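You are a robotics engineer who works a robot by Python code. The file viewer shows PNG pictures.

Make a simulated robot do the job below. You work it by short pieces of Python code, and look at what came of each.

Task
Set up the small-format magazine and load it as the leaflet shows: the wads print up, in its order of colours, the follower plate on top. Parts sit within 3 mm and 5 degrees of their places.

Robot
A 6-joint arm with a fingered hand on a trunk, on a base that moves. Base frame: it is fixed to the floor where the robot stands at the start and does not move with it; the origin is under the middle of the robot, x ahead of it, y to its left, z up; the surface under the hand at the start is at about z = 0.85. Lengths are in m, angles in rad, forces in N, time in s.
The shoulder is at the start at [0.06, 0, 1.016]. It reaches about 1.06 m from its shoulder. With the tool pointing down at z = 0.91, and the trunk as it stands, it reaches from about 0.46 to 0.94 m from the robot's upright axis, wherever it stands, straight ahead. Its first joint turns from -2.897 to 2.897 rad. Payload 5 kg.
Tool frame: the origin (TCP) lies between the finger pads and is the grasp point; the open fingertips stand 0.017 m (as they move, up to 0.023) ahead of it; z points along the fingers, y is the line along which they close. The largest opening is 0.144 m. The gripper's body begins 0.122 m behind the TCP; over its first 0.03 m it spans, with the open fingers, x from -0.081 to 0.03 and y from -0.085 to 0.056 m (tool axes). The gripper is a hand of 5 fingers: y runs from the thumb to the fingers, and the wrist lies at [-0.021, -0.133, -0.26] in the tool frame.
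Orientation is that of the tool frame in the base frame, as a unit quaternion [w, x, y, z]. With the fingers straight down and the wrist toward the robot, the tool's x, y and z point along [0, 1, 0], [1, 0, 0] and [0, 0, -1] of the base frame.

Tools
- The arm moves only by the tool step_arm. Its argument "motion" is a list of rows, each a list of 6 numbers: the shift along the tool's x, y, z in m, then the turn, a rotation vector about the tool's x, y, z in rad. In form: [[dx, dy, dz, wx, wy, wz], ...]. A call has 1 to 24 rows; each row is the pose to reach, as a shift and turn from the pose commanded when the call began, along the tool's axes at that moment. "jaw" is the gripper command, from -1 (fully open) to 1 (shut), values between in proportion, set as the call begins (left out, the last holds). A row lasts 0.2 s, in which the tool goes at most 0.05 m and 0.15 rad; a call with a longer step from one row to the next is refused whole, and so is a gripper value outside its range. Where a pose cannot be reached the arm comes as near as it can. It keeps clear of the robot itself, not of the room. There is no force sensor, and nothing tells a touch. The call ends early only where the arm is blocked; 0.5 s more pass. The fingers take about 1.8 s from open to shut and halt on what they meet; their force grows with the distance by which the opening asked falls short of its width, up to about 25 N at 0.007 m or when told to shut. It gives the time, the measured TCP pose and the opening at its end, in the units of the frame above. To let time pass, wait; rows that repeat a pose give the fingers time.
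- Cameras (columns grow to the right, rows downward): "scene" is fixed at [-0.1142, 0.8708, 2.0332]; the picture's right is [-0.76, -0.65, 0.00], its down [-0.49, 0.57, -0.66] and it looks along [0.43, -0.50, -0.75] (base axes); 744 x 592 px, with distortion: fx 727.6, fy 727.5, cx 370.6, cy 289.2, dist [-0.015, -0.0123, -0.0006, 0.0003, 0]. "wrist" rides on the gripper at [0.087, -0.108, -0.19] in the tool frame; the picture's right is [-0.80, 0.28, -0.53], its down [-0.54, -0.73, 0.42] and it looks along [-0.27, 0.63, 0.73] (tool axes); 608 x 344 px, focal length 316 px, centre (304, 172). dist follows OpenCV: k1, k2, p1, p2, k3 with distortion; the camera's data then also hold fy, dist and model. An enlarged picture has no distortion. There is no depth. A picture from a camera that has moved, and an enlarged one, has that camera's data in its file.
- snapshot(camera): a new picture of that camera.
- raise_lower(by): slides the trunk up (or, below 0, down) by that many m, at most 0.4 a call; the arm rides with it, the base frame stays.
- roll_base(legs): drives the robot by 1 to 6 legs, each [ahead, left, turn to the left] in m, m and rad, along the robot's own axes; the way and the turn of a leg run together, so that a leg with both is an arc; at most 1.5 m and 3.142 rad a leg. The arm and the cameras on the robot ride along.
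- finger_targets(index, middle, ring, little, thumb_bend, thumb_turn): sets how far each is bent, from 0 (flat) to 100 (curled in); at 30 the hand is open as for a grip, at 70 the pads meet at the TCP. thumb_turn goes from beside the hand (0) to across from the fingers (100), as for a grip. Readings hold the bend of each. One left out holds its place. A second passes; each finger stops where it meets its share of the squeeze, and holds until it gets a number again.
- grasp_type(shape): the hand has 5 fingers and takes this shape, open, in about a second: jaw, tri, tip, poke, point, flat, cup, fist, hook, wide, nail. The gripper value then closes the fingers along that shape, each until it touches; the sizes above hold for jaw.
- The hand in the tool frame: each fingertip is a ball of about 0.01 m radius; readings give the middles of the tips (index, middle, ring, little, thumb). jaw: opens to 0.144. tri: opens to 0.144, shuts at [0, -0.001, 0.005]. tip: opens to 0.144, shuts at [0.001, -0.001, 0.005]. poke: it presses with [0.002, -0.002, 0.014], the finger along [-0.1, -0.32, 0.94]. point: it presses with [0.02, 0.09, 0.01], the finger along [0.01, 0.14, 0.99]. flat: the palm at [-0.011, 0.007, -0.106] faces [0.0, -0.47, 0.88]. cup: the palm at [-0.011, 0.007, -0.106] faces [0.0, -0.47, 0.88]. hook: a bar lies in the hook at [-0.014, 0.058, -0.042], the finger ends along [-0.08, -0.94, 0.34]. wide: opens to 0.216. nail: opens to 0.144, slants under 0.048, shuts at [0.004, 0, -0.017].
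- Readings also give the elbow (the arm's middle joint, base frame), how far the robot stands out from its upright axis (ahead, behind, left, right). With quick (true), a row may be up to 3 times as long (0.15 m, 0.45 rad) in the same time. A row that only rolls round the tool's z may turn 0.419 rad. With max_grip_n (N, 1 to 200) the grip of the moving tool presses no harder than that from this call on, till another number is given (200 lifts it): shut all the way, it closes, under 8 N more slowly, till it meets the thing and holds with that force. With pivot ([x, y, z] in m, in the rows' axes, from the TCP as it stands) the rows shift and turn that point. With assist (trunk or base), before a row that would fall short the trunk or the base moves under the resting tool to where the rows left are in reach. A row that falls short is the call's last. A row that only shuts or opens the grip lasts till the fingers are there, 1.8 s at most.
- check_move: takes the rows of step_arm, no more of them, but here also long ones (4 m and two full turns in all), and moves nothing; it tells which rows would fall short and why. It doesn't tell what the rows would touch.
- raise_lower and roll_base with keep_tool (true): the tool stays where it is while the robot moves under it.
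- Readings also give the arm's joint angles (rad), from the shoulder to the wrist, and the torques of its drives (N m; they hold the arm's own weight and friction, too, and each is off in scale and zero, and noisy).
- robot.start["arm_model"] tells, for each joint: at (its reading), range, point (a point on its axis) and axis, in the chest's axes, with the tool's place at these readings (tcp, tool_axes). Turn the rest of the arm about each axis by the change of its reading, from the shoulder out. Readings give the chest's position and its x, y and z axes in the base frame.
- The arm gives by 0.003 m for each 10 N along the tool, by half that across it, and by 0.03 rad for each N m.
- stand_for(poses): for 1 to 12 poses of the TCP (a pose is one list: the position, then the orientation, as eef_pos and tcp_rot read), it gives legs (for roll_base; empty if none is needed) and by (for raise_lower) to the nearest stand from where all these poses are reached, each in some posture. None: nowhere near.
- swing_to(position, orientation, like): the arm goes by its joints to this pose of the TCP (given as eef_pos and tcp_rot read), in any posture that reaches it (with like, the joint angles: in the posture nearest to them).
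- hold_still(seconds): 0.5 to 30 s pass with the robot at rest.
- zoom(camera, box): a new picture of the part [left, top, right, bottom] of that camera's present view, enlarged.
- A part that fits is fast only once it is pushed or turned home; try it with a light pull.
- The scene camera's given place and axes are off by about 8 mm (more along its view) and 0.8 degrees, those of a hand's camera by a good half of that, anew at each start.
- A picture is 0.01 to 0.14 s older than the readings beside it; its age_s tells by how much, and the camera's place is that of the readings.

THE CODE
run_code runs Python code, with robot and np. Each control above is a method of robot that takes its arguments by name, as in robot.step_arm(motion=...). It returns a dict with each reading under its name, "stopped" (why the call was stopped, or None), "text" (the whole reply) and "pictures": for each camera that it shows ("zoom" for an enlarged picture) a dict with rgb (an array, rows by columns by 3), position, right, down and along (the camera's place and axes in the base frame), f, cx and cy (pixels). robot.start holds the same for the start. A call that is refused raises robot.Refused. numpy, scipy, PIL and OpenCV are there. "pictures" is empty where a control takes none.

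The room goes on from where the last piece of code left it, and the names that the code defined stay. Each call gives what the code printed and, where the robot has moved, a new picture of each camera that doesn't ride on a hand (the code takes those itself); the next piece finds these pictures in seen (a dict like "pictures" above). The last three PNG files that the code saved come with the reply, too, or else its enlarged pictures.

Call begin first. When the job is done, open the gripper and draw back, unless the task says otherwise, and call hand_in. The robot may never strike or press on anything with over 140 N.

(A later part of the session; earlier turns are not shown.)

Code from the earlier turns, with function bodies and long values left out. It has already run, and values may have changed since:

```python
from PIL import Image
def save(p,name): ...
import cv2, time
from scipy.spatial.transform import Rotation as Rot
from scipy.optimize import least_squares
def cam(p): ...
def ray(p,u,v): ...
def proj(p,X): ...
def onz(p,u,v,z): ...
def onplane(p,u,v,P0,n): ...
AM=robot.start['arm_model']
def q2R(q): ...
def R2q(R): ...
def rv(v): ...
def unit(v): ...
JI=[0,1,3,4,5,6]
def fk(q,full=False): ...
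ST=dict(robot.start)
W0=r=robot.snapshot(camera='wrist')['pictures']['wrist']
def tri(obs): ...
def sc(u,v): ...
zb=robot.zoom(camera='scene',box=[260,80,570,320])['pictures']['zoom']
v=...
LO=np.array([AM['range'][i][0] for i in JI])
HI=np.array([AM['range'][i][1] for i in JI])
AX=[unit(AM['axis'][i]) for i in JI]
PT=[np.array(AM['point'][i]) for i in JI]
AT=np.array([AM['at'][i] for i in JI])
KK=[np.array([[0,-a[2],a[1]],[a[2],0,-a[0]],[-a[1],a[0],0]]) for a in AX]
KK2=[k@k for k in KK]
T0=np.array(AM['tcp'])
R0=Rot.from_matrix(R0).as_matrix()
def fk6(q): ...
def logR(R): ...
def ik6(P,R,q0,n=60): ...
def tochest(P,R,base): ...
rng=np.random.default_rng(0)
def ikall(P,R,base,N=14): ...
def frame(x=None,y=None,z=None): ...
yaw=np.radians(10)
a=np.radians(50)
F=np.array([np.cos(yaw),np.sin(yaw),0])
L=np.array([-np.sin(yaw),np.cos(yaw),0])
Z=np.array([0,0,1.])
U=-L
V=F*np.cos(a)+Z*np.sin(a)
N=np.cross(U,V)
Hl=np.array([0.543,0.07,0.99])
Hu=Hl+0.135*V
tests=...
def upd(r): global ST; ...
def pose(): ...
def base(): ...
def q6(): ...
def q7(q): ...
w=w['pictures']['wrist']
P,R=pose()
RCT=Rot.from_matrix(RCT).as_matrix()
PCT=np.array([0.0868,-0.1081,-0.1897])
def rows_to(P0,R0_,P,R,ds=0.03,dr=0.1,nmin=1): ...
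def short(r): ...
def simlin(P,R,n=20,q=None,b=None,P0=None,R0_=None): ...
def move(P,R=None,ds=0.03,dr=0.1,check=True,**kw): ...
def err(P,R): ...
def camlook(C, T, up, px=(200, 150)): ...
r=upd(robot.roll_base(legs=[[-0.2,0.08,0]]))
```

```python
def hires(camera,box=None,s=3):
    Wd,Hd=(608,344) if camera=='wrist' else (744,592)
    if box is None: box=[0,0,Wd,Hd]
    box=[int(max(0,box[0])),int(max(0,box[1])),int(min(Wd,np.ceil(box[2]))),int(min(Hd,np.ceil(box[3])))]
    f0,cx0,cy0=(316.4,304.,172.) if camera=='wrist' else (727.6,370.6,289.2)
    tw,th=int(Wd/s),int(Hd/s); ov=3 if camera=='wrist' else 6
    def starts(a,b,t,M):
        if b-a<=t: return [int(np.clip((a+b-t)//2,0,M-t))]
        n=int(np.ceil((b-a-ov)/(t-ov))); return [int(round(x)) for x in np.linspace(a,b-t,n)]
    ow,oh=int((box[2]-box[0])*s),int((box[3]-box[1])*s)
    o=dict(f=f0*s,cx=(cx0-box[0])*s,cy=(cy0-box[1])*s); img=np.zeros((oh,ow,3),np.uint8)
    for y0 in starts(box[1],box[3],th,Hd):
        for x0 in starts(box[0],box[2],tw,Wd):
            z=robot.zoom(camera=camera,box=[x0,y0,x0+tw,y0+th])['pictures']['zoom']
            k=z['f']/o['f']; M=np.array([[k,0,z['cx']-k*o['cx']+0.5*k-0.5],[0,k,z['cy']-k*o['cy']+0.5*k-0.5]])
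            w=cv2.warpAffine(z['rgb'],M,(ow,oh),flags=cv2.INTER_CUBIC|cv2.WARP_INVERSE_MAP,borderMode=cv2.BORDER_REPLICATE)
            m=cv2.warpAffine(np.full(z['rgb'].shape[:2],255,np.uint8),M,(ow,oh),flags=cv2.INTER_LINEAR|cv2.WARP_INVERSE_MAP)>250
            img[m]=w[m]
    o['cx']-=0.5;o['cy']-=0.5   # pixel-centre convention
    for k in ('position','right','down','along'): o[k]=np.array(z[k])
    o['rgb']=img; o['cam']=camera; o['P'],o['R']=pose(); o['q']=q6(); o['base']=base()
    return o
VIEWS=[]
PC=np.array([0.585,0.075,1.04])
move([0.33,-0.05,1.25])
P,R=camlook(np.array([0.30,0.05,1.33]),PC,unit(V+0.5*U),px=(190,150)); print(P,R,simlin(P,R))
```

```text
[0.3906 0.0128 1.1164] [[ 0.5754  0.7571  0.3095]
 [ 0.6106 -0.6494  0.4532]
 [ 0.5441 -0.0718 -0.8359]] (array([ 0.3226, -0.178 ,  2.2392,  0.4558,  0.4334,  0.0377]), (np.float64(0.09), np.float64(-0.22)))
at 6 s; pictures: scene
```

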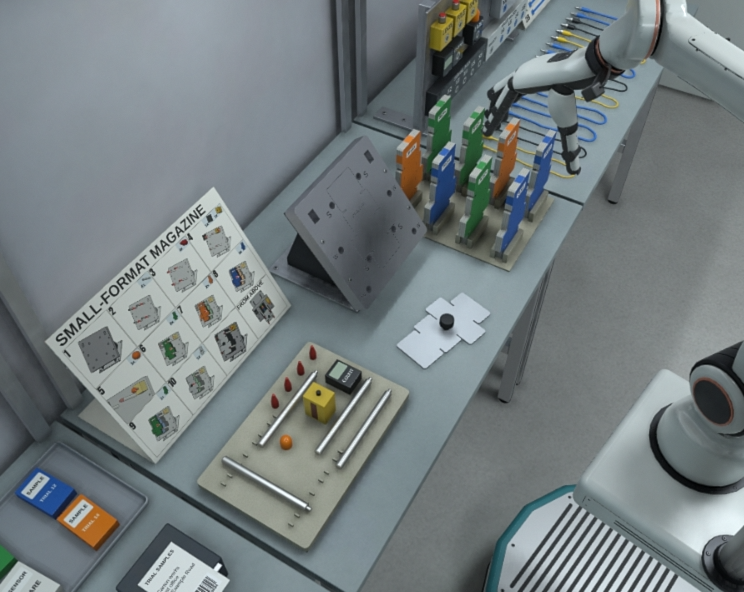

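```python
BOX={}
def setbox(n,c,R,h): BOX[n]=(np.array(c,float),np.array(R,float),np.array(h,float))
RW=np.stack([F,L,Z],1)
setbox('table',np.array([0.24,0.25,0.425+0.38])+F*0.35,RW,[0.33,1.5,0.045])
setbox('plate',PC-0.012*N,np.stack([U,V,N],1),[0.14,0.14,0.02])
setbox('leaf',[0.71,0.455,0.98],RW,[0.09,0.23,0.15])
setbox('wads',[0.46,-0.2,0.96],RW,[0.15,0.125,0.12])
setbox('tray',[0.414,0.434,0.88],RW,[0.12,0.18,0.045])
setbox('wall',[0.95,0.1,1.3],RW,[0.1,1.5,0.8])
def sdf(X,b):
    c,R,h=b; d=np.abs((X-c)@R)-h
    return np.linalg.norm(np.maximum(d,0),axis=-1)+np.minimum(d.max(-1),0)
def seg(a,b,ra,rb,n=5):
    t=np.linspace(0,1,n)[:,None]; return np.c_[np.array(a)*(1-t)+np.array(b)*t,ra*(1-t)+rb*t]
def handpts(tips=None):
    tips=np.array(ST['fingertips'] if tips is None else tips); S=[]
    for i,t in enumerate(tips[:4]):
        k=np.array([0.02-0.027*i,0.035,-0.1]); m=(k+t)/2+np.array([0,0.018,0]); S+=[seg(t,m,0.01,0.012),seg(m,k,0.012,0.018)]
    t=tips[4]; k=np.array([0,-0.05,-0.14]); m=(k+t)/2+np.array([0,-0.008,0]); S+=[seg(t,m,0.011,0.015),seg(m,k,0.018,0.028)]
    S+=[seg([0,0.01,-0.13],[-0.01,-0.07,-0.19],0.034,0.035),seg([-0.05,0.01,-0.13],[-0.03,-0.07,-0.19],0.032,0.035),seg([-0.021,-0.07,-0.19],[-0.021,-0.133,-0.26],0.04,0.05),seg([0.087,-0.108,-0.19],[0.05,-0.125,-0.22],0.03,0.03,3)]
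    return np.vstack(S)
def clear(P,R,q=None,b=None,skip=(),tips=None,extra=None):
    h=handpts(tips)
    if extra is not None: h=np.vstack([h,extra])
    X=h[:,:3]@R.T+P; r=h[:,3]
    if q is not None:
        b=base() if b is None else b; ps=fk6(q)[3]@rv([0,0,b[2]]).T+[b[0],b[1],b[3]]
        A=np.vstack([seg(ps[1],ps[2],0.07,0.07,6),seg(ps[2],ps[3],0.07,0.06),seg(ps[3],ps[4],0.06,0.055,6),seg(ps[4],ps[5],0.055,0.055,3),seg(ps[5],P+R@[-0.021,-0.133,-0.26],0.055,0.05,3)])
        X=np.vstack([X,A[:,:3]]); r=np.r_[r,A[:,3]]
    d={k:float((sdf(X,bb)-r).min()) for k,bb in BOX.items() if k not in skip}
    k=min(d,key=d.get); return round(d[k],3),k
def plan(P,R,n=16,skip=(),extra=None,q=None,P0=None,R0_=None,b=None):
    if P0 is None: P0,R0_=pose()
    q=q6() if q is None else q; b=base() if b is None else b
    w=logR(R0_.T@R); smin=9; cm=(9,''); j2=9
    for k in range(1,n+1):
        Pk=P0+(np.array(P)-P0)*k/n; Rk=R0_@rv(w*k/n)
        q2,e,s=ik6(*tochest(Pk,Rk,b),q)
        if e>1e-3 or np.abs(q2-q).max()>0.8: return None,('ik',k/n)
        q=q2; smin=min(smin,s); j2=min(j2,q[1]); cm=min(cm,clear(Pk,Rk,q,b,skip,extra=extra))
    return q,dict(s=round(float(smin),3),j2=round(float(j2),2),c=cm)
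def go(P,R=None,minc=0.03,skip=(),extra=None,**kw):
    R=pose()[1] if R is None else R
    q,info=plan(P,R,skip=skip,extra=extra)
    if q is None or info['c'][0]<minc: raise Exception('plan: %s'%(info,))
    return move(P,R,**kw)
t0=time.time()
go(P,R); robot.hold_still(seconds=0.5); upd(robot.hold_still(seconds=0.5)); print(err(P,R))
v=hires('wrist',[0,0,405,344],3); VIEWS.append(v); save(v,'a.png'); print(time.time()-t0)
```

```text
Traceback (most recent call last):
  File "code10", line 49, in <module>
    go(P,R); robot.hold_still(seconds=0.5); upd(robot.hold_still(seconds=0.5)); print(err(P,R))
    ~~^^^^^
  File "code10", line 46, in go
    if q is None or info['c'][0]<minc: raise Exception('plan: %s'%(info,))
                                       ^^^^^^^^^^^^^^^^^^^^^^^^^^^^^^^^^^^
Exception: plan: {'s': 0.09, 'j2': -0.22, 'c': (0.007, 'wads')}
at 6 s; pictures: none, as the robot has not moved
```

```python
t0=time.time()
def settle(): return upd(robot.hold_still(seconds=0.5))
P,R=camlook(np.array([0.31,0.13,1.37]),PC,unit(V+0.5*U),px=(190,150)); print(P,plan(P,R))
go(P,R); settle(); print(err(P,R))
v=hires('wrist',[0,0,405,344],3); VIEWS.append(v); save(v,'a.png'); print(time.time()-t0)
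```

```text
[0.3754 0.0543 1.1574] (array([ 0.0487, -0.2852,  2.1858, -0.5205,  0.6557,  1.0227]), {'s': 0.124, 'j2': -0.3, 'c': (0.068, 'wads')})
(array([ 0.9, -0.6, -2. ]), array([-2.1, -4.4, -0.5]))
14.833343744277954
at 9 s; pictures: scene, a.png
```

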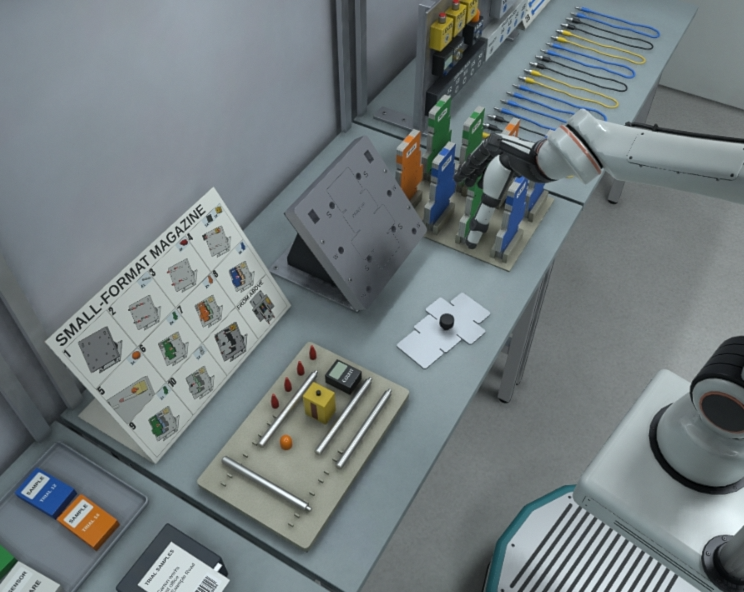

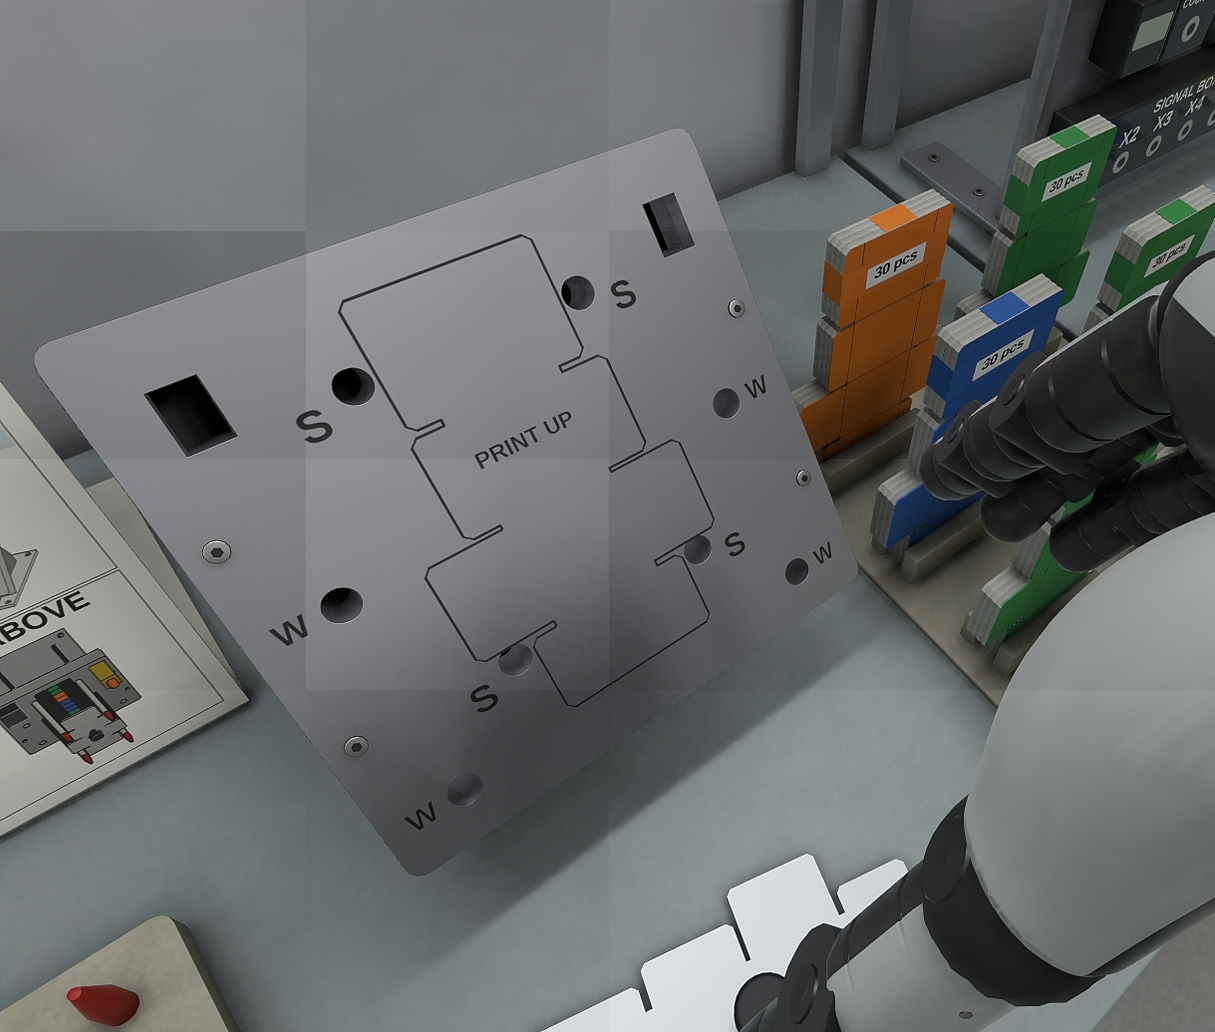

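```python
def tryview(C,T,ups,px=(190,150),box=[0,0,405,344],s=3,minc=0.05):
    for up in ups:
        P,R=camlook(np.array(C),np.array(T),unit(up),px=px); q,info=plan(P,R)
        if q is not None and info['c'][0]>minc and info['j2']>-0.36 and info['s']>0.04:
            go(P,R); settle(); v=hires('wrist',box,s); VIEWS.append(v); print(len(VIEWS)-1,P,info,err(P,R)); return v
    print('no view',C,info)
def ur(d): return V*np.cos(np.radians(d))+U*np.sin(np.radians(d))
tryview([0.42,0.12,1.42],PC,[ur(60),ur(45),ur(30)])
tryview([0.40,-0.06,1.42],PC,[ur(0),ur(15),ur(30)])
tryview([0.33,-0.12,1.38],PC,[ur(-40),ur(-20),ur(0),ur(20)])
tryview([0.50,0.05,1.45],PC,[ur(30),ur(15),ur(45)])
tryview([0.36,0.25,1.36],PC,[ur(70),ur(50),ur(30)])
tryview([0.30,0.22,1.25],PC,[ur(20),ur(35),ur(50)])
def sheet(vs,name,w=500,cols=3):
    ims=[cv2.resize(v['rgb'],(w,int(w*v['rgb'].shape[0]/v['rgb'].shape[1])),interpolation=cv2.INTER_AREA) for v in vs]
    h=max(i.shape[0] for i in ims); o=np.zeros((h*((len(ims)+cols-1)//cols),w*cols,3),np.uint8)
    for k,i in enumerate(ims): o[k//cols*h:k//cols*h+i.shape[0],k%cols*w:k%cols*w+w]=i
    Image.fromarray(o).save(name)
sheet(VIEWS[1:],'a.png',400)
```

```text
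1 [0.4142 0.1038 1.1857] {'s': 0.131, 'j2': -0.27, 'c': (0.068, 'wads')} (array([-2.7, -0.6,  0.2]), array([ 3.6,  0.8, -0.8]))
2 [ 0.4629 -0.0804  1.1945] {'s': 0.147, 'j2': -0.05, 'c': (0.061, 'wads')} (array([ 0.8, -0.5, -1.6]), array([-3.4, -1. , -0.8]))
3 [ 0.4839 -0.1197  1.2025] {'s': 0.148, 'j2': 0.36, 'c': (0.076, 'wads')} (array([-0.8, -0.8,  3.6]), array([7.1, 3.9, 0.1]))
4 [0.4557 0.0214 1.221 ] {'s': 0.131, 'j2': 0.25, 'c': (0.086, 'wads')} (array([ 1.1,  3. , -0.6]), array([-6.8, -1.4,  0.7]))
5 [0.3962 0.1784 1.1392] {'s': 0.142, 'j2': -0.07, 'c': (0.085, 'wads')} (array([-0.5, -1.8, -2.8]), array([-0.1,  2.5,  3.6]))
6 [0.3945 0.0803 1.0864] {'s': 0.139, 'j2': -0.14, 'c': (0.063, 'wads')} (array([-0.3, -0.1,  3.8]), array([ 1.2, -2.7, -4.8]))
at 29 s; pictures: scene, a.png
```

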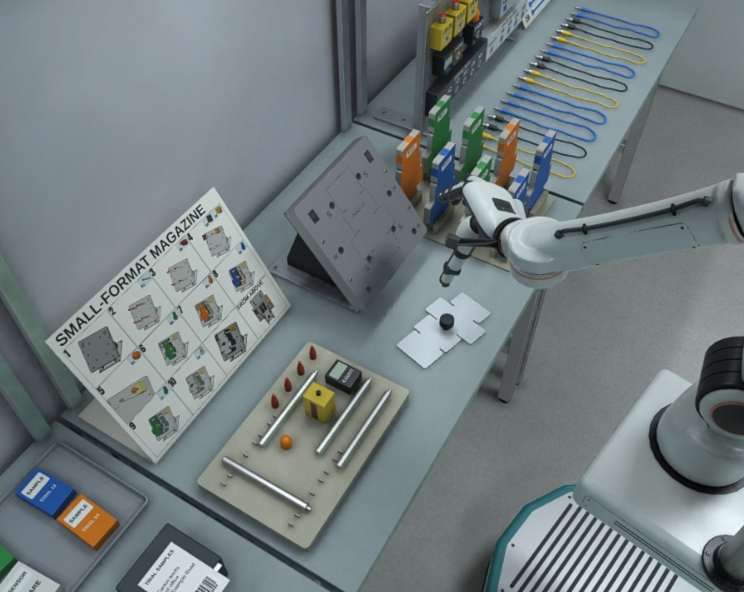

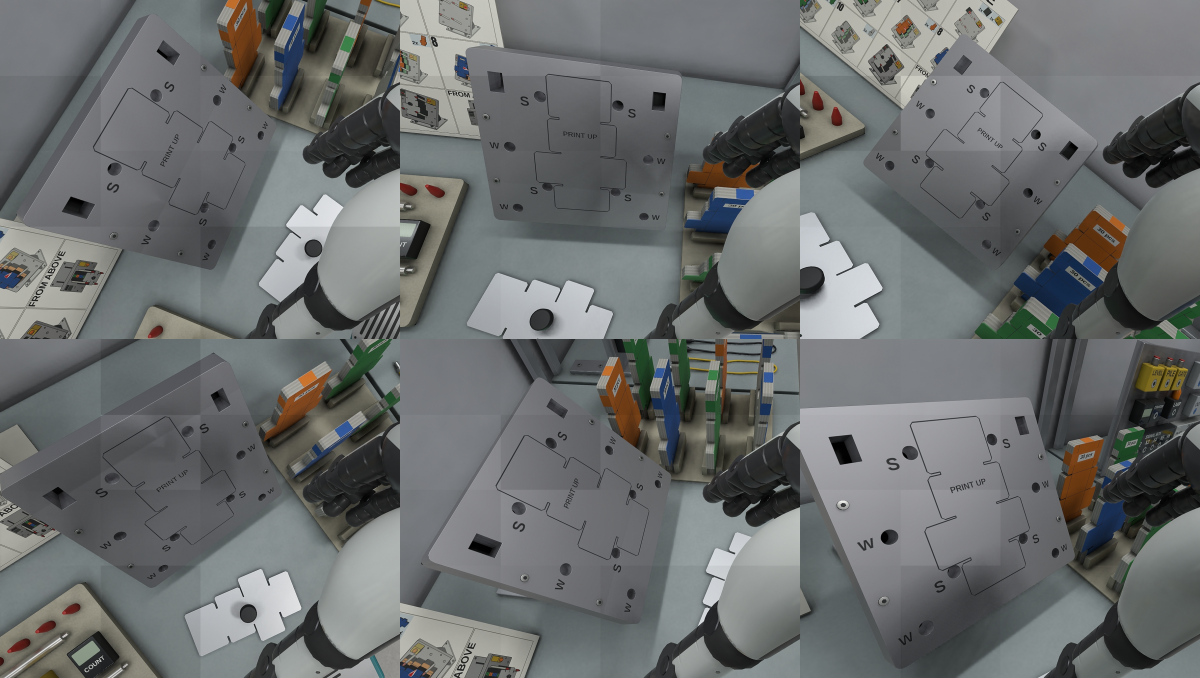

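```python
SC_pl=hires('scene',[275,125,440,320],6)
def rect(v,O,Rp,ext,res=0.00025):
    us=np.arange(ext[0],ext[1],res); vs=np.arange(ext[3],ext[2],-res)
    uu,vv=np.meshgrid(us,vs); X=O+uu[...,None]*Rp[:,0]+vv[...,None]*Rp[:,1]
    pp=proj(v,X.reshape(-1,3)).reshape(*uu.shape,2).astype(np.float32)
    return cv2.remap(v['rgb'],pp[...,0],pp[...,1],cv2.INTER_CUBIC)
v0=VIEWS[0]
m0=dict(S_ul=(353,386),S_ur=(578,292),S_ll=(515,660),S_lr=(697,549),W_l=(342,605),W_r=(726,403),W_ll=(465,790),W_lr=(796,571))
ms=dict(S_ul=(172,308),S_ur=(237,238),S_ll=(263,436),S_lr=(321,364),W_l=(194,415),W_r=(310,279),W_ll=(261,509),W_lr=(370,369))
X0={k:tri([(v0,*m0[k]),(zb,*ms[k])]) for k in m0}
for k in X0: print(k,X0[k])
X0={k:X0[k][0] for k in X0}
O=(X0['S_ul']+X0['S_ur']+X0['S_ll']+X0['S_lr'])/4
U=unit(X0['W_r']-X0['W_l']+X0['W_lr']-X0['W_ll']); V=X0['S_ul']+X0['S_ur']-X0['W_ll']-X0['W_lr']; V=unit(V-(V@U)*U); N=np.cross(U,V)
RP=np.stack([U,V,N],1); print(O,RP)
ext=[-0.15,0.15,-0.15,0.15]
sheet([dict(rgb=rect(v,O,RP,ext,0.0005)) for v in VIEWS+[SC_pl]],'a.png',350,4)
```

```text
S_ul (array([0.6125, 0.1401, 1.0962]), [7.76, 7.76])
S_ur (array([0.6245, 0.0498, 1.1025]), [8.72, 8.72])
S_ll (array([0.5284, 0.1274, 1.0035]), [3.76, 3.76])
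S_lr (array([0.5379, 0.0423, 1.0166]), [3.91, 3.91])
W_l (array([0.5594, 0.1742, 1.0407]), [5.65, 5.65])
W_r (array([0.5794, 0.0077, 1.0593]), [6.94, 6.94])
W_ll (array([0.4999, 0.1637, 0.9674]), [2.56, 2.56])
W_lr (array([0.517 , 0.0029, 0.9973]), [2.25, 2.25])
[0.5758 0.0899 1.0547] [[ 0.1113  0.6751 -0.7293]
 [-0.9831  0.1822  0.0186]
 [ 0.1455  0.7149  0.6839]]
at 29 s; pictures: a.png
```

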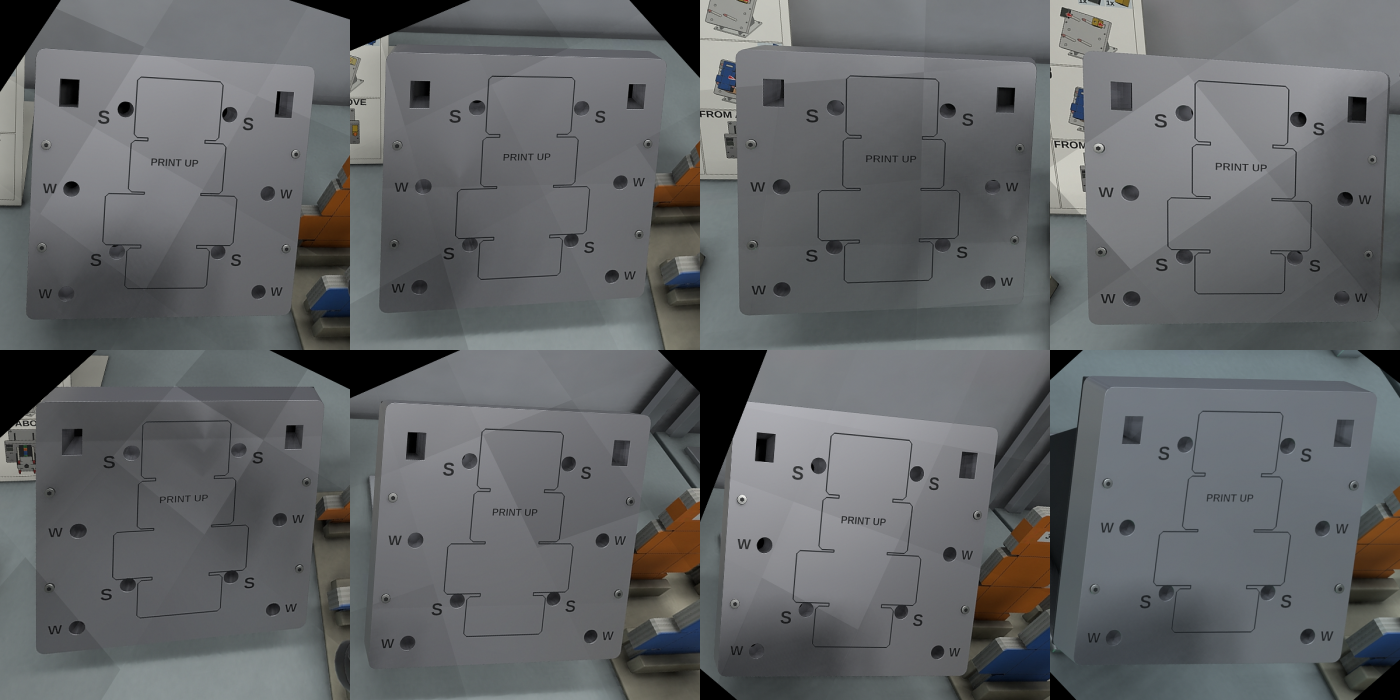

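```python
cells=[[(125,109),(230,114),(66,293),(258,291)],[(477,107),(581,108),(419,287),(612,276)],[(835,107),(948,110),(781,289),(988,282)],[(1184,113),(1298,119),(1131,298),(1342,297)],
[(131,453),(239,450),(77,628),(273,609)],[(469,461),(568,464),(407,643),(591,636)],[(818,465),(916,474),(757,651),(937,652)],[(1185,444),(1287,445),(1113,637),(1308,636)]]
ALL=VIEWS+[SC_pl]; obs=[]
for i,c in enumerate(cells):
    for j,(x,y) in enumerate(c):
        u=-0.15+(x%350)*0.3/350; w=0.15-(y%350)*0.3/350
        obs.append((i,j,proj(ALL[i],O+u*U+w*V)[0]))
CAL=dict(he=np.zeros(6),sc=np.zeros(6))
def Rcam(v): return np.stack([v['right'],v['down'],v['along']],1)
def withpose(v,C,Rc):
    o=dict(v); o['position']=C; o['right'],o['down'],o['along']=Rc.T; return o
def corr(v,he=None,sc=None,d=None):
    he=CAL['he'] if he is None else he; sc=CAL['sc'] if sc is None else sc
    Rc=Rot.from_matrix(Rcam(v)).as_matrix(); C=np.array(v['position'])
    if v.get('cam','wrist')=='scene': return withpose(v,C+Rc@sc[:3],Rc@rv(sc[3:]))
    if d is not None:
        Pt=C-Rc@RCT.T@PCT; Q=rv(d[3:]); C=Pt+d[:3]+Q@(C-Pt); Rc=Q@Rc
    return withpose(v,C+Rc@he[:3],Rc@rv(he[3:]))
def ba(views,obs,pts,O,RP,spx=0.5,sp=0.001,sr=0.002):
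    nv=len(views); npt=len(pts)
    x0=np.r_[CAL['he'],CAL['sc'],np.zeros(3),np.zeros(6*nv),np.ravel(pts)]
    byv=[(np.array([o[1] for o in obs if o[0]==i]),np.array([o[2] for o in obs if o[0]==i])) for i in range(nv)]
    def un(x): 
        Rp=RP@rv([x[13],x[14],0]); return x[:6],x[6:12],O+x[12]*RP[:,2],Rp,x[15:15+6*nv].reshape(-1,6),x[15+6*nv:].reshape(-1,2)
    def f(x):
        he,sc,Oo,Rp,D,p=un(x); X=Oo+p@Rp[:,:2].T; r=[]
        for i,(j,px) in enumerate(byv):
            if len(j): r.append(((proj(corr(views[i],he,sc,D[i]),X[j])-px)/spx).ravel())
        return np.r_[np.concatenate(r),(D/[sp,sp,sp,sr,sr,sr]).ravel(),he/[.004,.004,.004,.007,.007,.007],sc/[.008,.008,.012,.014,.014,.014]]
    s=least_squares(f,x0,x_scale=1e-3,loss='soft_l1',f_scale=2)
    he,sc,Oo,Rp,D,p=un(s.x); n=2*len(obs)
    print('rms px',np.sqrt(np.mean(s.fun[:n]**2))*spx,'med',np.median(np.abs(s.fun[:n]))*spx)
    cov=np.linalg.pinv(s.jac.T@s.jac); print('he',he*1000,'+-',np.sqrt(np.diag(cov))[:6]*1000); print('sc',sc*1000,'+-',np.sqrt(np.diag(cov))[6:12]*1000)
    return he,sc,Oo,Rp,D,p
he,sc_,O1,RP1,D,p=ba(ALL,obs,[[-.045,.06],[.045,.06],[-.09,-.1],[.09,-.1]],O,RP,spx=2)
print(O1,RP1,D*1000,p)
```

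```text
rms px 0.6754876608965252 med 0.4020176002539415
he [-0.8837  0.376  -4.5371 -4.3105  4.1563  0.1891] +- [2.1802 2.0864 3.107  4.3571 3.8819 5.2824]
sc [  1.9712   1.9228  12.0991 -13.158   -5.0306  -5.9106] +- [ 6.6484  6.8936 10.987   4.8061  4.5742  6.4836]
[0.598  0.0893 1.034 ] [[ 0.2248  0.5938 -0.7726]
 [-0.9733  0.1752 -0.1486]
 [ 0.0471  0.7853  0.6173]] [[-1.5762  0.0574 -0.8977 -0.2803  1.7845  0.3227]
 [ 0.0694 -0.0478  0.1397 -0.0953 -0.2566  0.0788]
 [-0.0207  0.4708 -0.2195 -0.1484 -0.1763  0.4794]
 [ 0.1395 -0.0554  0.4216  0.4503 -0.1435 -0.2735]
 [ 0.8002  0.0738  0.3526  0.1398 -0.5234 -0.3228]
 [ 0.299  -0.0986  0.2445  0.0984 -0.3279 -0.0128]
 [ 0.0169 -0.3525 -0.0287  0.0003 -0.1441 -0.6675]
 [ 0.      0.     -0.      0.     -0.      0.    ]] [[-0.0469  0.0546]
 [ 0.051   0.0486]
 [-0.1016 -0.1166]
 [ 0.0858 -0.1279]]
at 29 s; pictures: none, as the robot has not moved
```

```python
CAL['he']=he; CAL['sc']=sc_
Xp=O1+p@RP1[:,:2].T
U=unit(Xp[3]-Xp[2]+Xp[1]-Xp[0]); N=RP1[:,2]; V=np.cross(N,U); RP=np.stack([U,V,N],1)
O=(Xp[0]+Xp[1])/2-0.06*V; DD=D.copy()
ext=[-0.14,0.14,-0.15,0.13]; RES=0.00025
def dark(im,k=15):
    g=cv2.cvtColor(im,cv2.COLOR_RGB2GRAY).astype(np.float32); g=cv2.GaussianBlur(g,(0,0),0.8)
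    c=cv2.morphologyEx(g,cv2.MORPH_CLOSE,cv2.getStructuringElement(cv2.MORPH_ELLIPSE,(k,k)))
    return np.clip((c-g)/(c+3),0,0.45).astype(np.float32)
rs=[dark(rect(corr(v,d=DD[i]),O,RP,ext,RES)) for i,v in enumerate(ALL)]
ref=np.median(np.stack(rs),0).astype(np.float32)
im=rect(corr(ALL[0],d=DD[0]),O,RP,ext,RES)
Image.fromarray(np.hstack([cv2.resize(im,(840,840)),cv2.resize(np.dstack([(ref*550).astype(np.uint8)]*3),(840,840))])).save('a.png'); print(O,RP)
```

```text
[0.5927 0.0894 1.0274] [[ 0.1885  0.6063 -0.7726]
 [-0.9821  0.1159 -0.1486]
 [-0.0006  0.7867  0.6173]]
at 29 s; pictures: a.png
```

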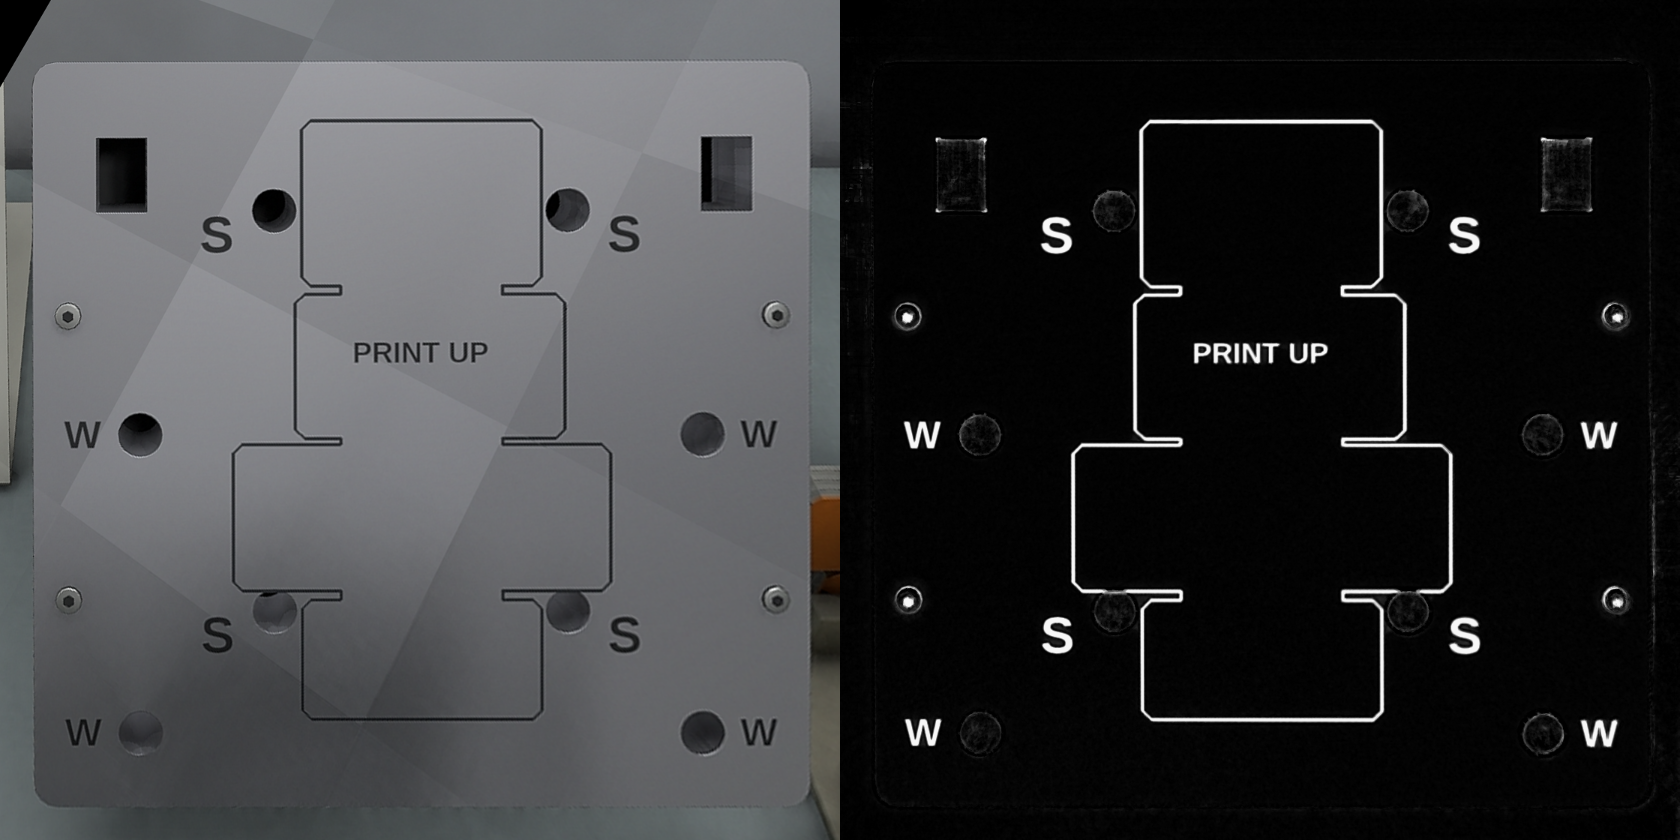

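```python
fp=[(216,235),(624,235),(82,435),(758,435),(217,636),(624,636),(82,733),(758,733),(310,128),(533,128),(320,290),(525,290),(320,442),(525,442),(240,452),(604,452),(240,583),(604,583),(328,596),(515,596),(310,712),(534,712),(372,353),(420,353),(468,353),(558,300)]
FP=np.array([[ext[0]+(x+0.5)/3000,ext[3]-(y+0.5)/3000] for x,y in fp])
def subpix(m):
    _,mx,_,(x,y)=cv2.minMaxLoc(m)
    if x==0 or y==0 or x==m.shape[1]-1 or y==m.shape[0]-1: return x,y,-1
    dx=(m[y,x-1]-m[y,x+1])/(2*(m[y,x-1]-2*m[y,x]+m[y,x+1])-1e-9); dy=(m[y-1,x]-m[y+1,x])/(2*(m[y-1,x]-2*m[y,x]+m[y+1,x])-1e-9)
    return x+dx,y+dy,mx
def match(v,sr=12,thr=0.75,hw=30):
    d=dark(rect(v,O,RP,ext,RES)); out=[]
    for j,(u,w) in enumerate(FP):
        x=int(round((u-ext[0])/RES)); y=int(round((ext[3]-w)/RES))
        t=ref[y-hw:y+hw+1,x-hw:x+hw+1]; s=d[max(0,y-hw-sr):y+hw+sr+1,max(0,x-hw-sr):x+hw+sr+1]
        a,b,c=subpix(cv2.matchTemplate(s,t,cv2.TM_CCOEFF_NORMED))
        if c>thr: out.append((j,proj(v,O+(u+(a-sr)*RES)*U+(w-(b-sr)*RES)*V)[0]))
    return out
def recal():
    global O,RP,U,V,N,DD,ref,FP
    obs=[(i,j,px) for i,v in enumerate(ALL) for j,px in match(corr(v,d=DD[i]))]
    print(len(obs))
    he,sc_,O1,RP1,D,p=ba(ALL,obs,FP,O,RP,spx=0.3)
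    CAL['he']=he; CAL['sc']=sc_; DD=D; Xp=O1+p@RP1[:,:2].T
    U=unit(sum(Xp[k+1]-Xp[k] for k in (0,2,4,6))); N=RP1[:,2]; V=np.cross(N,U); RP=np.stack([U,V,N],1)
    O=Xp[:8].mean(0)-FP[:8,1].mean()*V
    ref=np.median(np.stack([dark(rect(corr(v,d=DD[i]),O,RP,ext,RES)) for i,v in enumerate(ALL)]),0).astype(np.float32)
    print(O,RP,D*1000)
recal();recal()
```

```text
208
rms px 0.04215778714846929 med 0.024691974842795616
he [-1.3971 -0.8455 -4.0953 -7.8432  5.1777  3.1151] +- [1.254  0.9356 2.8045 1.7194 1.5157 2.4391]
sc [  1.5224   1.2112  11.9024 -13.489   -5.1629  -1.101 ] +- [2.8263 2.65   9.8211 1.6492 1.8197 2.3912]
[0.5925 0.0892 1.028 ] [[ 0.183   0.6049 -0.775 ]
 [-0.9831  0.1143 -0.143 ]
 [ 0.0021  0.7881  0.6156]] [[-1.7447  0.2108 -0.8394 -0.4821  1.6739 -0.1458]
 [ 0.3206 -0.2299  0.5256  0.4006  0.2752  0.7038]
 [ 0.3989  1.0959 -0.6683 -0.7016  0.072   0.0172]
 [-0.0078 -0.317   0.614   1.2299 -0.2464 -0.6082]
 [ 0.5543  0.0897  0.4677 -0.1619 -0.9248 -1.3162]
 [-0.0604 -0.1259  0.2954  0.4693 -1.1012  0.7795]
 [ 0.1364 -0.5736 -0.3733 -0.7193  0.3679 -0.0052]
 [-0.      0.     -0.     -0.     -0.     -0.    ]]
208
rms px 0.027583813115798318 med 0.015897656153470052
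he [-1.2966 -0.8087 -4.0995 -7.7358  5.0187  2.9868] +- [1.2523 0.9349 2.8001 1.7168 1.5133 2.4364]
sc [  1.5612   1.4175  11.7819 -13.3618  -5.1613  -1.2729] +- [2.8244 2.6458 9.8047 1.6451 1.8185 2.3876]
[0.5926 0.089  1.028 ] [[ 0.1832  0.6048 -0.775 ]
 [-0.9831  0.1145 -0.143 ]
 [ 0.0022  0.7881  0.6156]] [[-1.7524  0.2529 -0.8539 -0.5915  1.64   -0.2382]
 [ 0.302  -0.2508  0.5309  0.46    0.1928  0.6895]
 [ 0.3445  1.0607 -0.6622 -0.685  -0.1186  0.0779]
 [ 0.048  -0.2999  0.5837  1.2204 -0.0545 -0.5911]
 [ 0.5735  0.0806  0.4781 -0.1861 -0.8506 -1.2913]
 [-0.0603 -0.1471  0.3195  0.5484 -1.0599  0.7925]
 [ 0.1386 -0.5567 -0.3768 -0.7529  0.3717 -0.0253]
 [ 0.     -0.      0.      0.     -0.      0.    ]]
at 29 s; pictures: none, as the robot has not moved
```

```python
setbox('plate',O-0.015*N-0.015*V,RP,[0.13,0.125,0.015])
yaw=np.arctan2(U[0],-U[1]); print(np.degrees(yaw)); F=np.array([np.cos(yaw),np.sin(yaw),0]); L=np.array([-np.sin(yaw),np.cos(yaw),0])
def uh(d): return F*np.cos(np.radians(d))-L*np.sin(np.radians(d))
TC=np.array([0.42,0.40,0.87])
tryview([0.27,0.33,1.27],TC,[uh(30),uh(10),uh(50),uh(-10)],px=(180,160))
tryview([0.40,0.30,1.25],TC,[uh(-20),uh(0),uh(20),uh(-40)],px=(180,160))
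tryview([0.36,0.48,1.25],TC,[uh(20),uh(0),uh(40),uh(-10)],px=(180,160))
save(VIEWS[-2],'a.png')
```

```text
10.555333677804922
7 [0.2676 0.3121 1.0357] {'s': 0.141, 'j2': -0.2, 'c': (0.058, 'tray')} (array([-1.2,  2.5, -3.4]), array([-0.7,  0.1,  4.1]))
no view [0.4, 0.3, 1.25] {'s': 0.166, 'j2': -0.11, 'c': (0.011, 'plate')}
8 [0.3241 0.3642 1.0487] {'s': 0.176, 'j2': -0.11, 'c': (0.056, 'tray')} (array([ 1.4, -3.2, -0.2]), array([ 4.3,  0. , -1.6]))
at 34 s; pictures: scene, a.png
```

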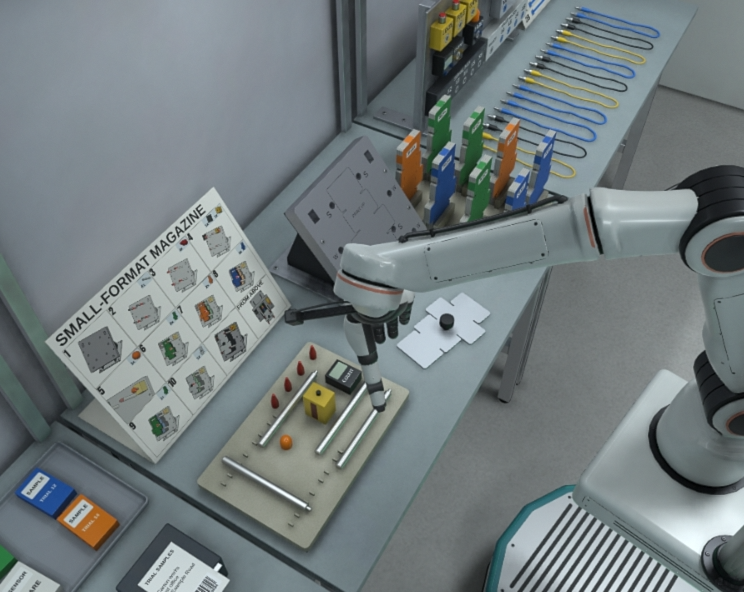

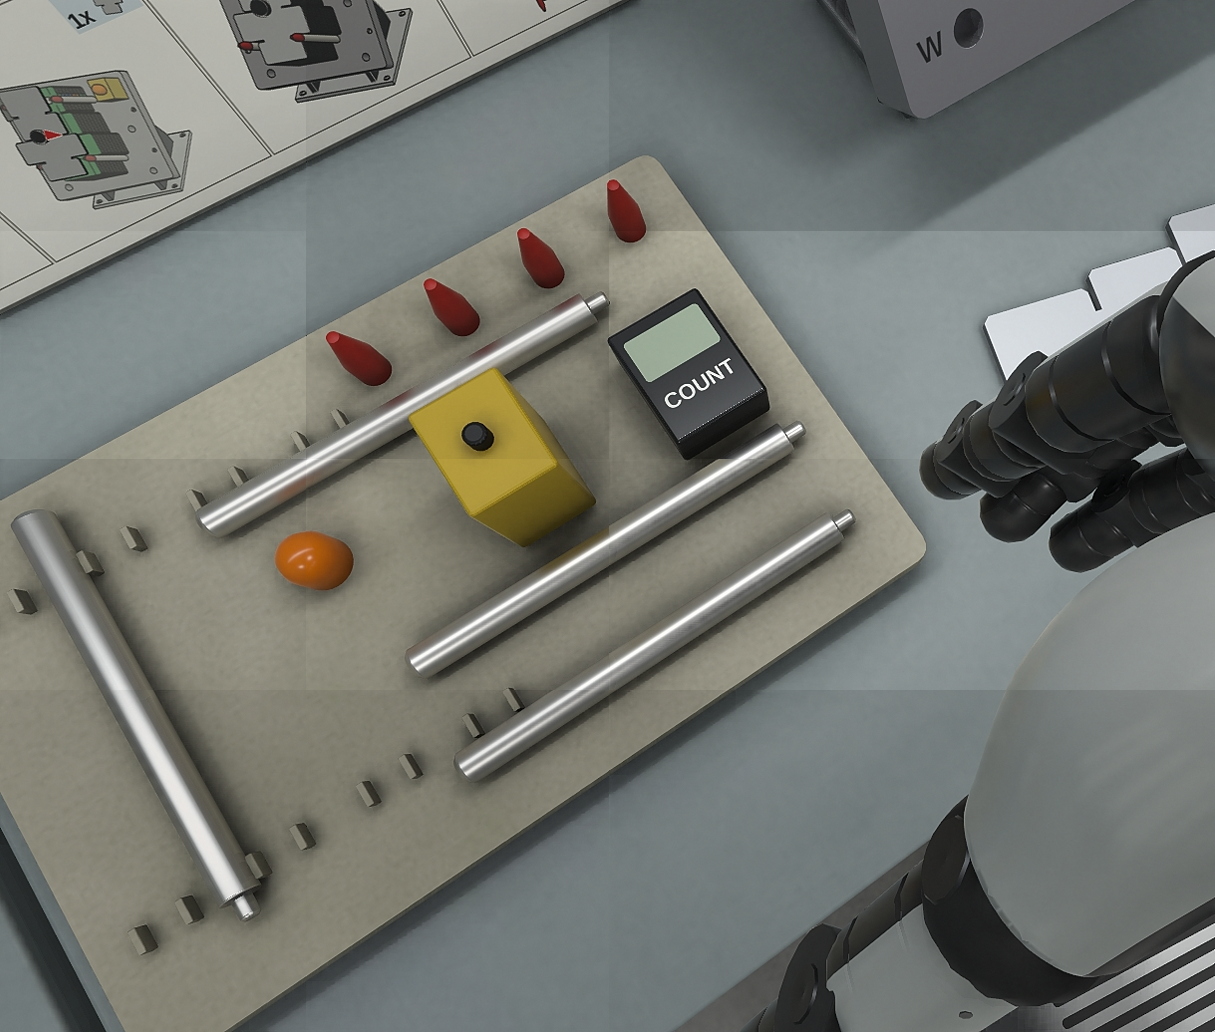

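```python
tryview([0.42,0.33,1.33],TC,[uh(20),uh(0),uh(40),uh(-10)],px=(180,160))
go([0.33,0.08,1.2],frame(y=uh(-10),z=-Z+0.3*F)); settle()
SC_tr=hires('scene',[190,280,500,555],5)
T0_=np.array([0.42,0.43,0.862]); RT=np.stack([-L,F,Z],1)
extT=[-0.2,0.2,-0.14,0.14]
sheet([dict(rgb=rect(corr(v),T0_,RT,extT,0.0005)) for v in VIEWS[7:]+[SC_tr]],'a.png',800,2)
```

```text
9 [0.3509 0.2909 1.1089] {'s': 0.175, 'j2': 0.23, 'c': (0.087, 'tray')} (array([1.3, 0.5, 1.4]), array([-4.7, -3.2, -1.7]))
at 39 s; pictures: scene, a.png
```

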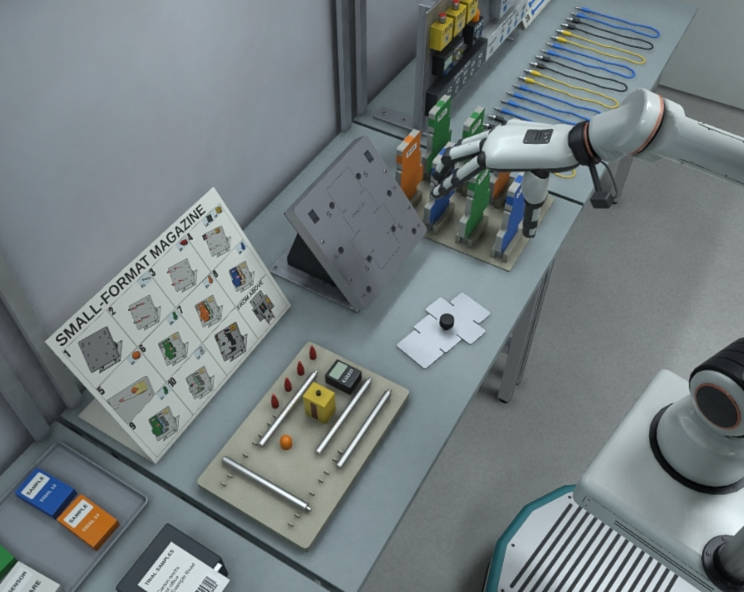

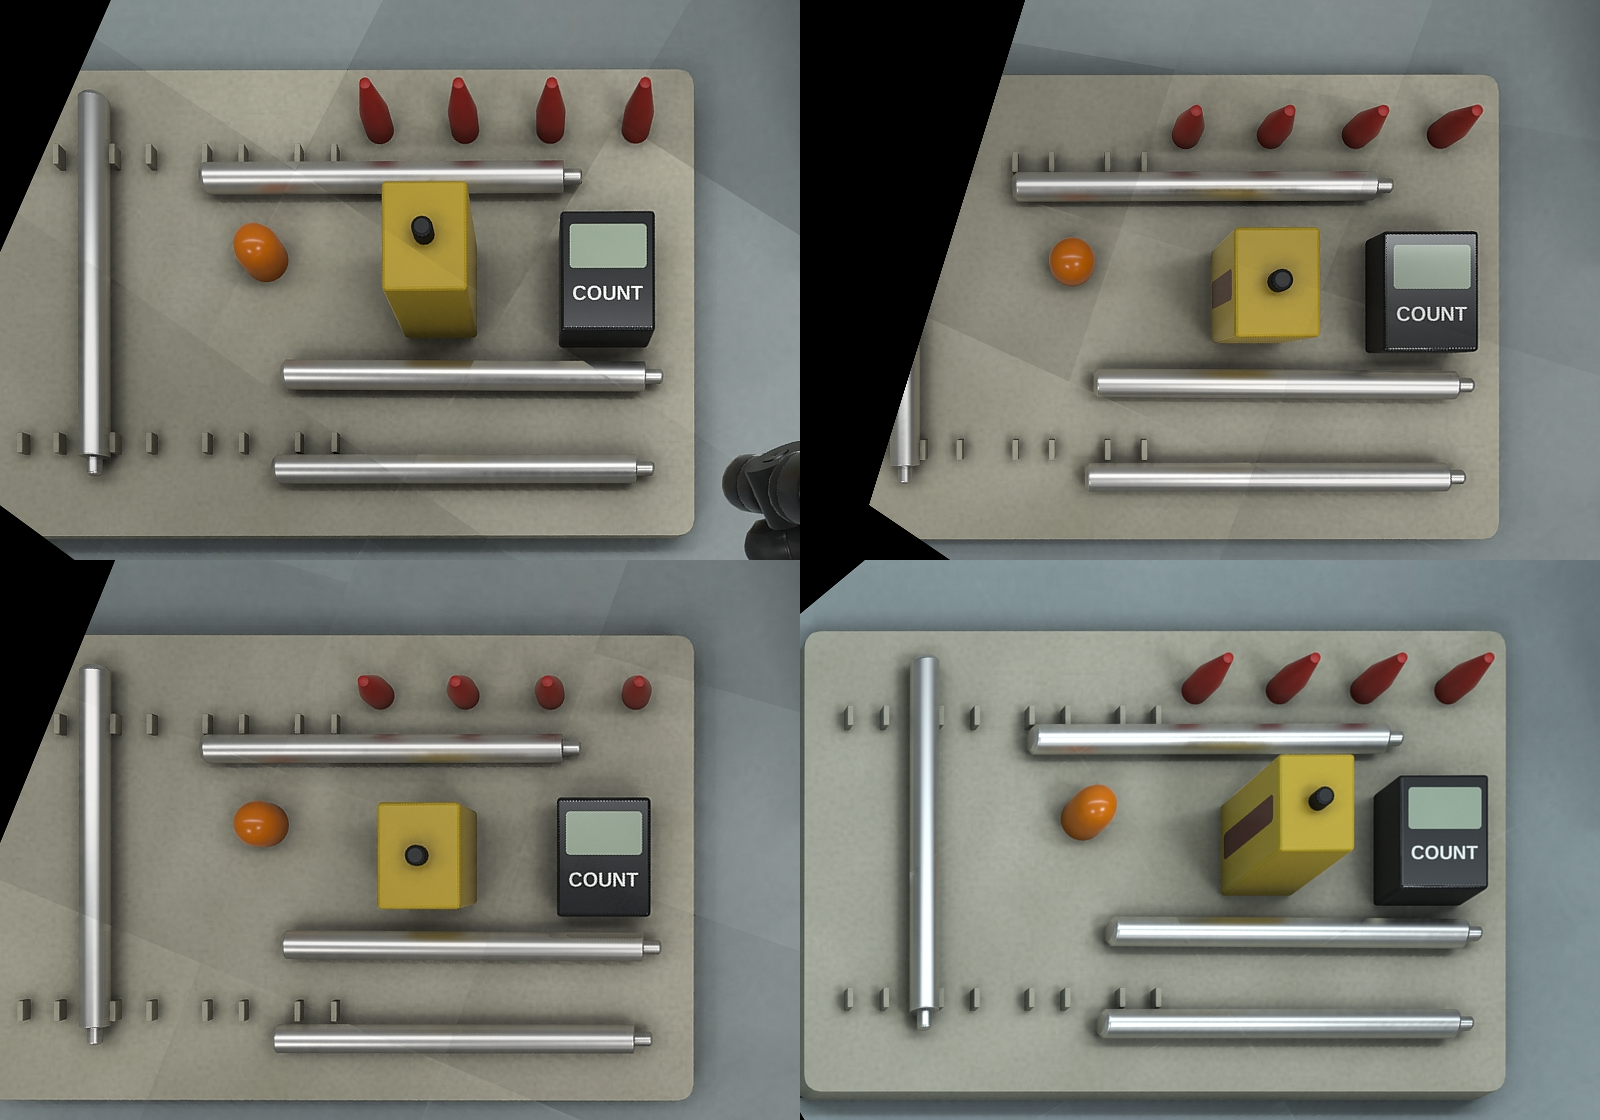

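```python
TV=VIEWS[7:10]+[SC_tr]
def hp(im,s=6):
    g=cv2.cvtColor(im,cv2.COLOR_RGB2GRAY).astype(np.float32); g=np.log(cv2.GaussianBlur(g,(0,0),0.9)+15); return g-cv2.GaussianBlur(g,(0,0),s)
def track(views,iref,X,Rp,hw=0.008,sr=0.008,res=0.00025,thr=0.6):
    t=hp(rect(views[iref],X,Rp,[-hw-.002,hw+.002+res/2,-hw-.002-res/2,hw+.002],res))[8:-8,8:-8]; out=[]
    for i,v in enumerate(views):
        e=hw+sr; s=hp(rect(v,X,Rp,[-e,e+res/2,-e-res/2,e],res))
        a,b,c=subpix(cv2.matchTemplate(s,t,cv2.TM_CCOEFF_NORMED))
        if c>thr: out.append((i,proj(v,X+Rp[:,0]*(a*res-sr)-Rp[:,1]*(b*res-sr))[0],round(c,2)))
    return out
def cellpt(v,x,y,z): 
    X=T0_+RT@[extT[0]+x*0.0005,extT[3]-y*0.0005,0]; o=v['position']; return o+(X-o)*(z-o[2])/(X[2]-o[2])
feat={'cTR':(690,639-560,0.868),'cBR':(690,1096-560,0.868),'n1':(152,723-560,.872),'n2':(244,723-560,.872),'n3':(335,723-560,.872),'n4':(152,1008-560,.872),'n5':(244,1008-560,.872),'n6':(335,1008-560,.872),'n7':(61,1008-560,.872),
'count':(603,880-560,.893),'dTL':(570,815-560,.893),'dTR':(640,815-560,.893),'dBL':(570,852-560,.893),'dBR':(640,852-560,.893),
'sA':(565,748-560,.876),'sB':(645,947-560,.876),'sC':(635,1040-560,.876),'sD':(95,1028-560,.876)}
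cv_=[corr(v) for v in TV]; TP={}; TOBS={}
for k,(x,y,z) in feat.items():
    X=cellpt(cv_[2],x,y,z)
    for it in range(2):
        o=track(cv_,2,X,RT,sr=0.007 if it==0 else 0.005)
        if len(o)>=2:
            X2,e=tri([(cv_[i],*px) for i,px,c in o]); X=onz(cv_[2],*proj(cv_[2],X)[0],X2[2])
    TP[k]=X2; TOBS[k]=o; print(k,X2,e,[c for i,px,c in o])
```

```text
cTR [0.5424 0.3067 0.8718] [0.66, 1.22, 0.48, 1.46] [0.95, 0.94, 1.0, 0.91]
cBR [0.3226 0.2653 0.8711] [0.56, 1.06, 0.09, 1.43] [0.94, 0.94, 1.0, 0.9]
n1 [0.4543 0.5594 0.8692] [0.18, 0.18] [0.71, 1.0]
n2 [0.4616 0.5115 0.8776] [0.28, 0.38, 0.34] [0.73, 0.81, 1.0]
n3 [0.4697 0.4684 0.8775] [0.33, 0.38, 0.36] [0.75, 0.71, 1.0]
n4 [0.317  0.531  0.8735] [1.02, 1.04, 0.62] [0.81, 0.76, 1.0]
n5 [0.3253 0.487  0.8736] [0.92, 0.92, 0.51] [0.84, 0.71, 1.0]
n6 [0.3342 0.4426 0.8787] [0.65, 0.54, 0.4, 0.59] [0.75, 0.78, 1.0, 0.64]
n7 [0.3082 0.5773 0.8696] [0.03, 0.03] [0.83, 1.0]
count [0.4188 0.3273 0.8976] [0.59, 1.02, 0.38, 1.24] [0.95, 0.97, 1.0, 0.97]
dTL [0.446  0.3481 0.8936] [0.3, 0.28, 0.3] [0.72, 0.77, 1.0]
dTR [0.4515 0.316  0.8965] [0.62, 0.99, 0.47, 1.25] [0.81, 0.89, 1.0, 0.7]
dBL [0.4293 0.345  0.8939] [0.38, 0.34, 0.44] [0.92, 0.63, 1.0]
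dBR [0.4348 0.3129 0.8968] [0.5, 1.08, 0.38, 1.21] [0.97, 0.91, 1.0, 0.82]
sA [0.4767 0.3562 0.8834] [1.2, 0.84, 0.95, 1.5] [0.78, 0.67, 1.0, 0.62]
sB [0.3909 0.3011 0.8805] [0.53, 0.42, 0.19] [0.68, 0.7, 1.0]
sC [0.3462 0.2976 0.8805] [0.56, 0.53, 0.08] [0.62, 0.74, 1.0]
sD [0.3044 0.5538 0.8805] [0.04, 0.04] [0.87, 1.0]
at 39 s; pictures: none, as the robot has not moved
```

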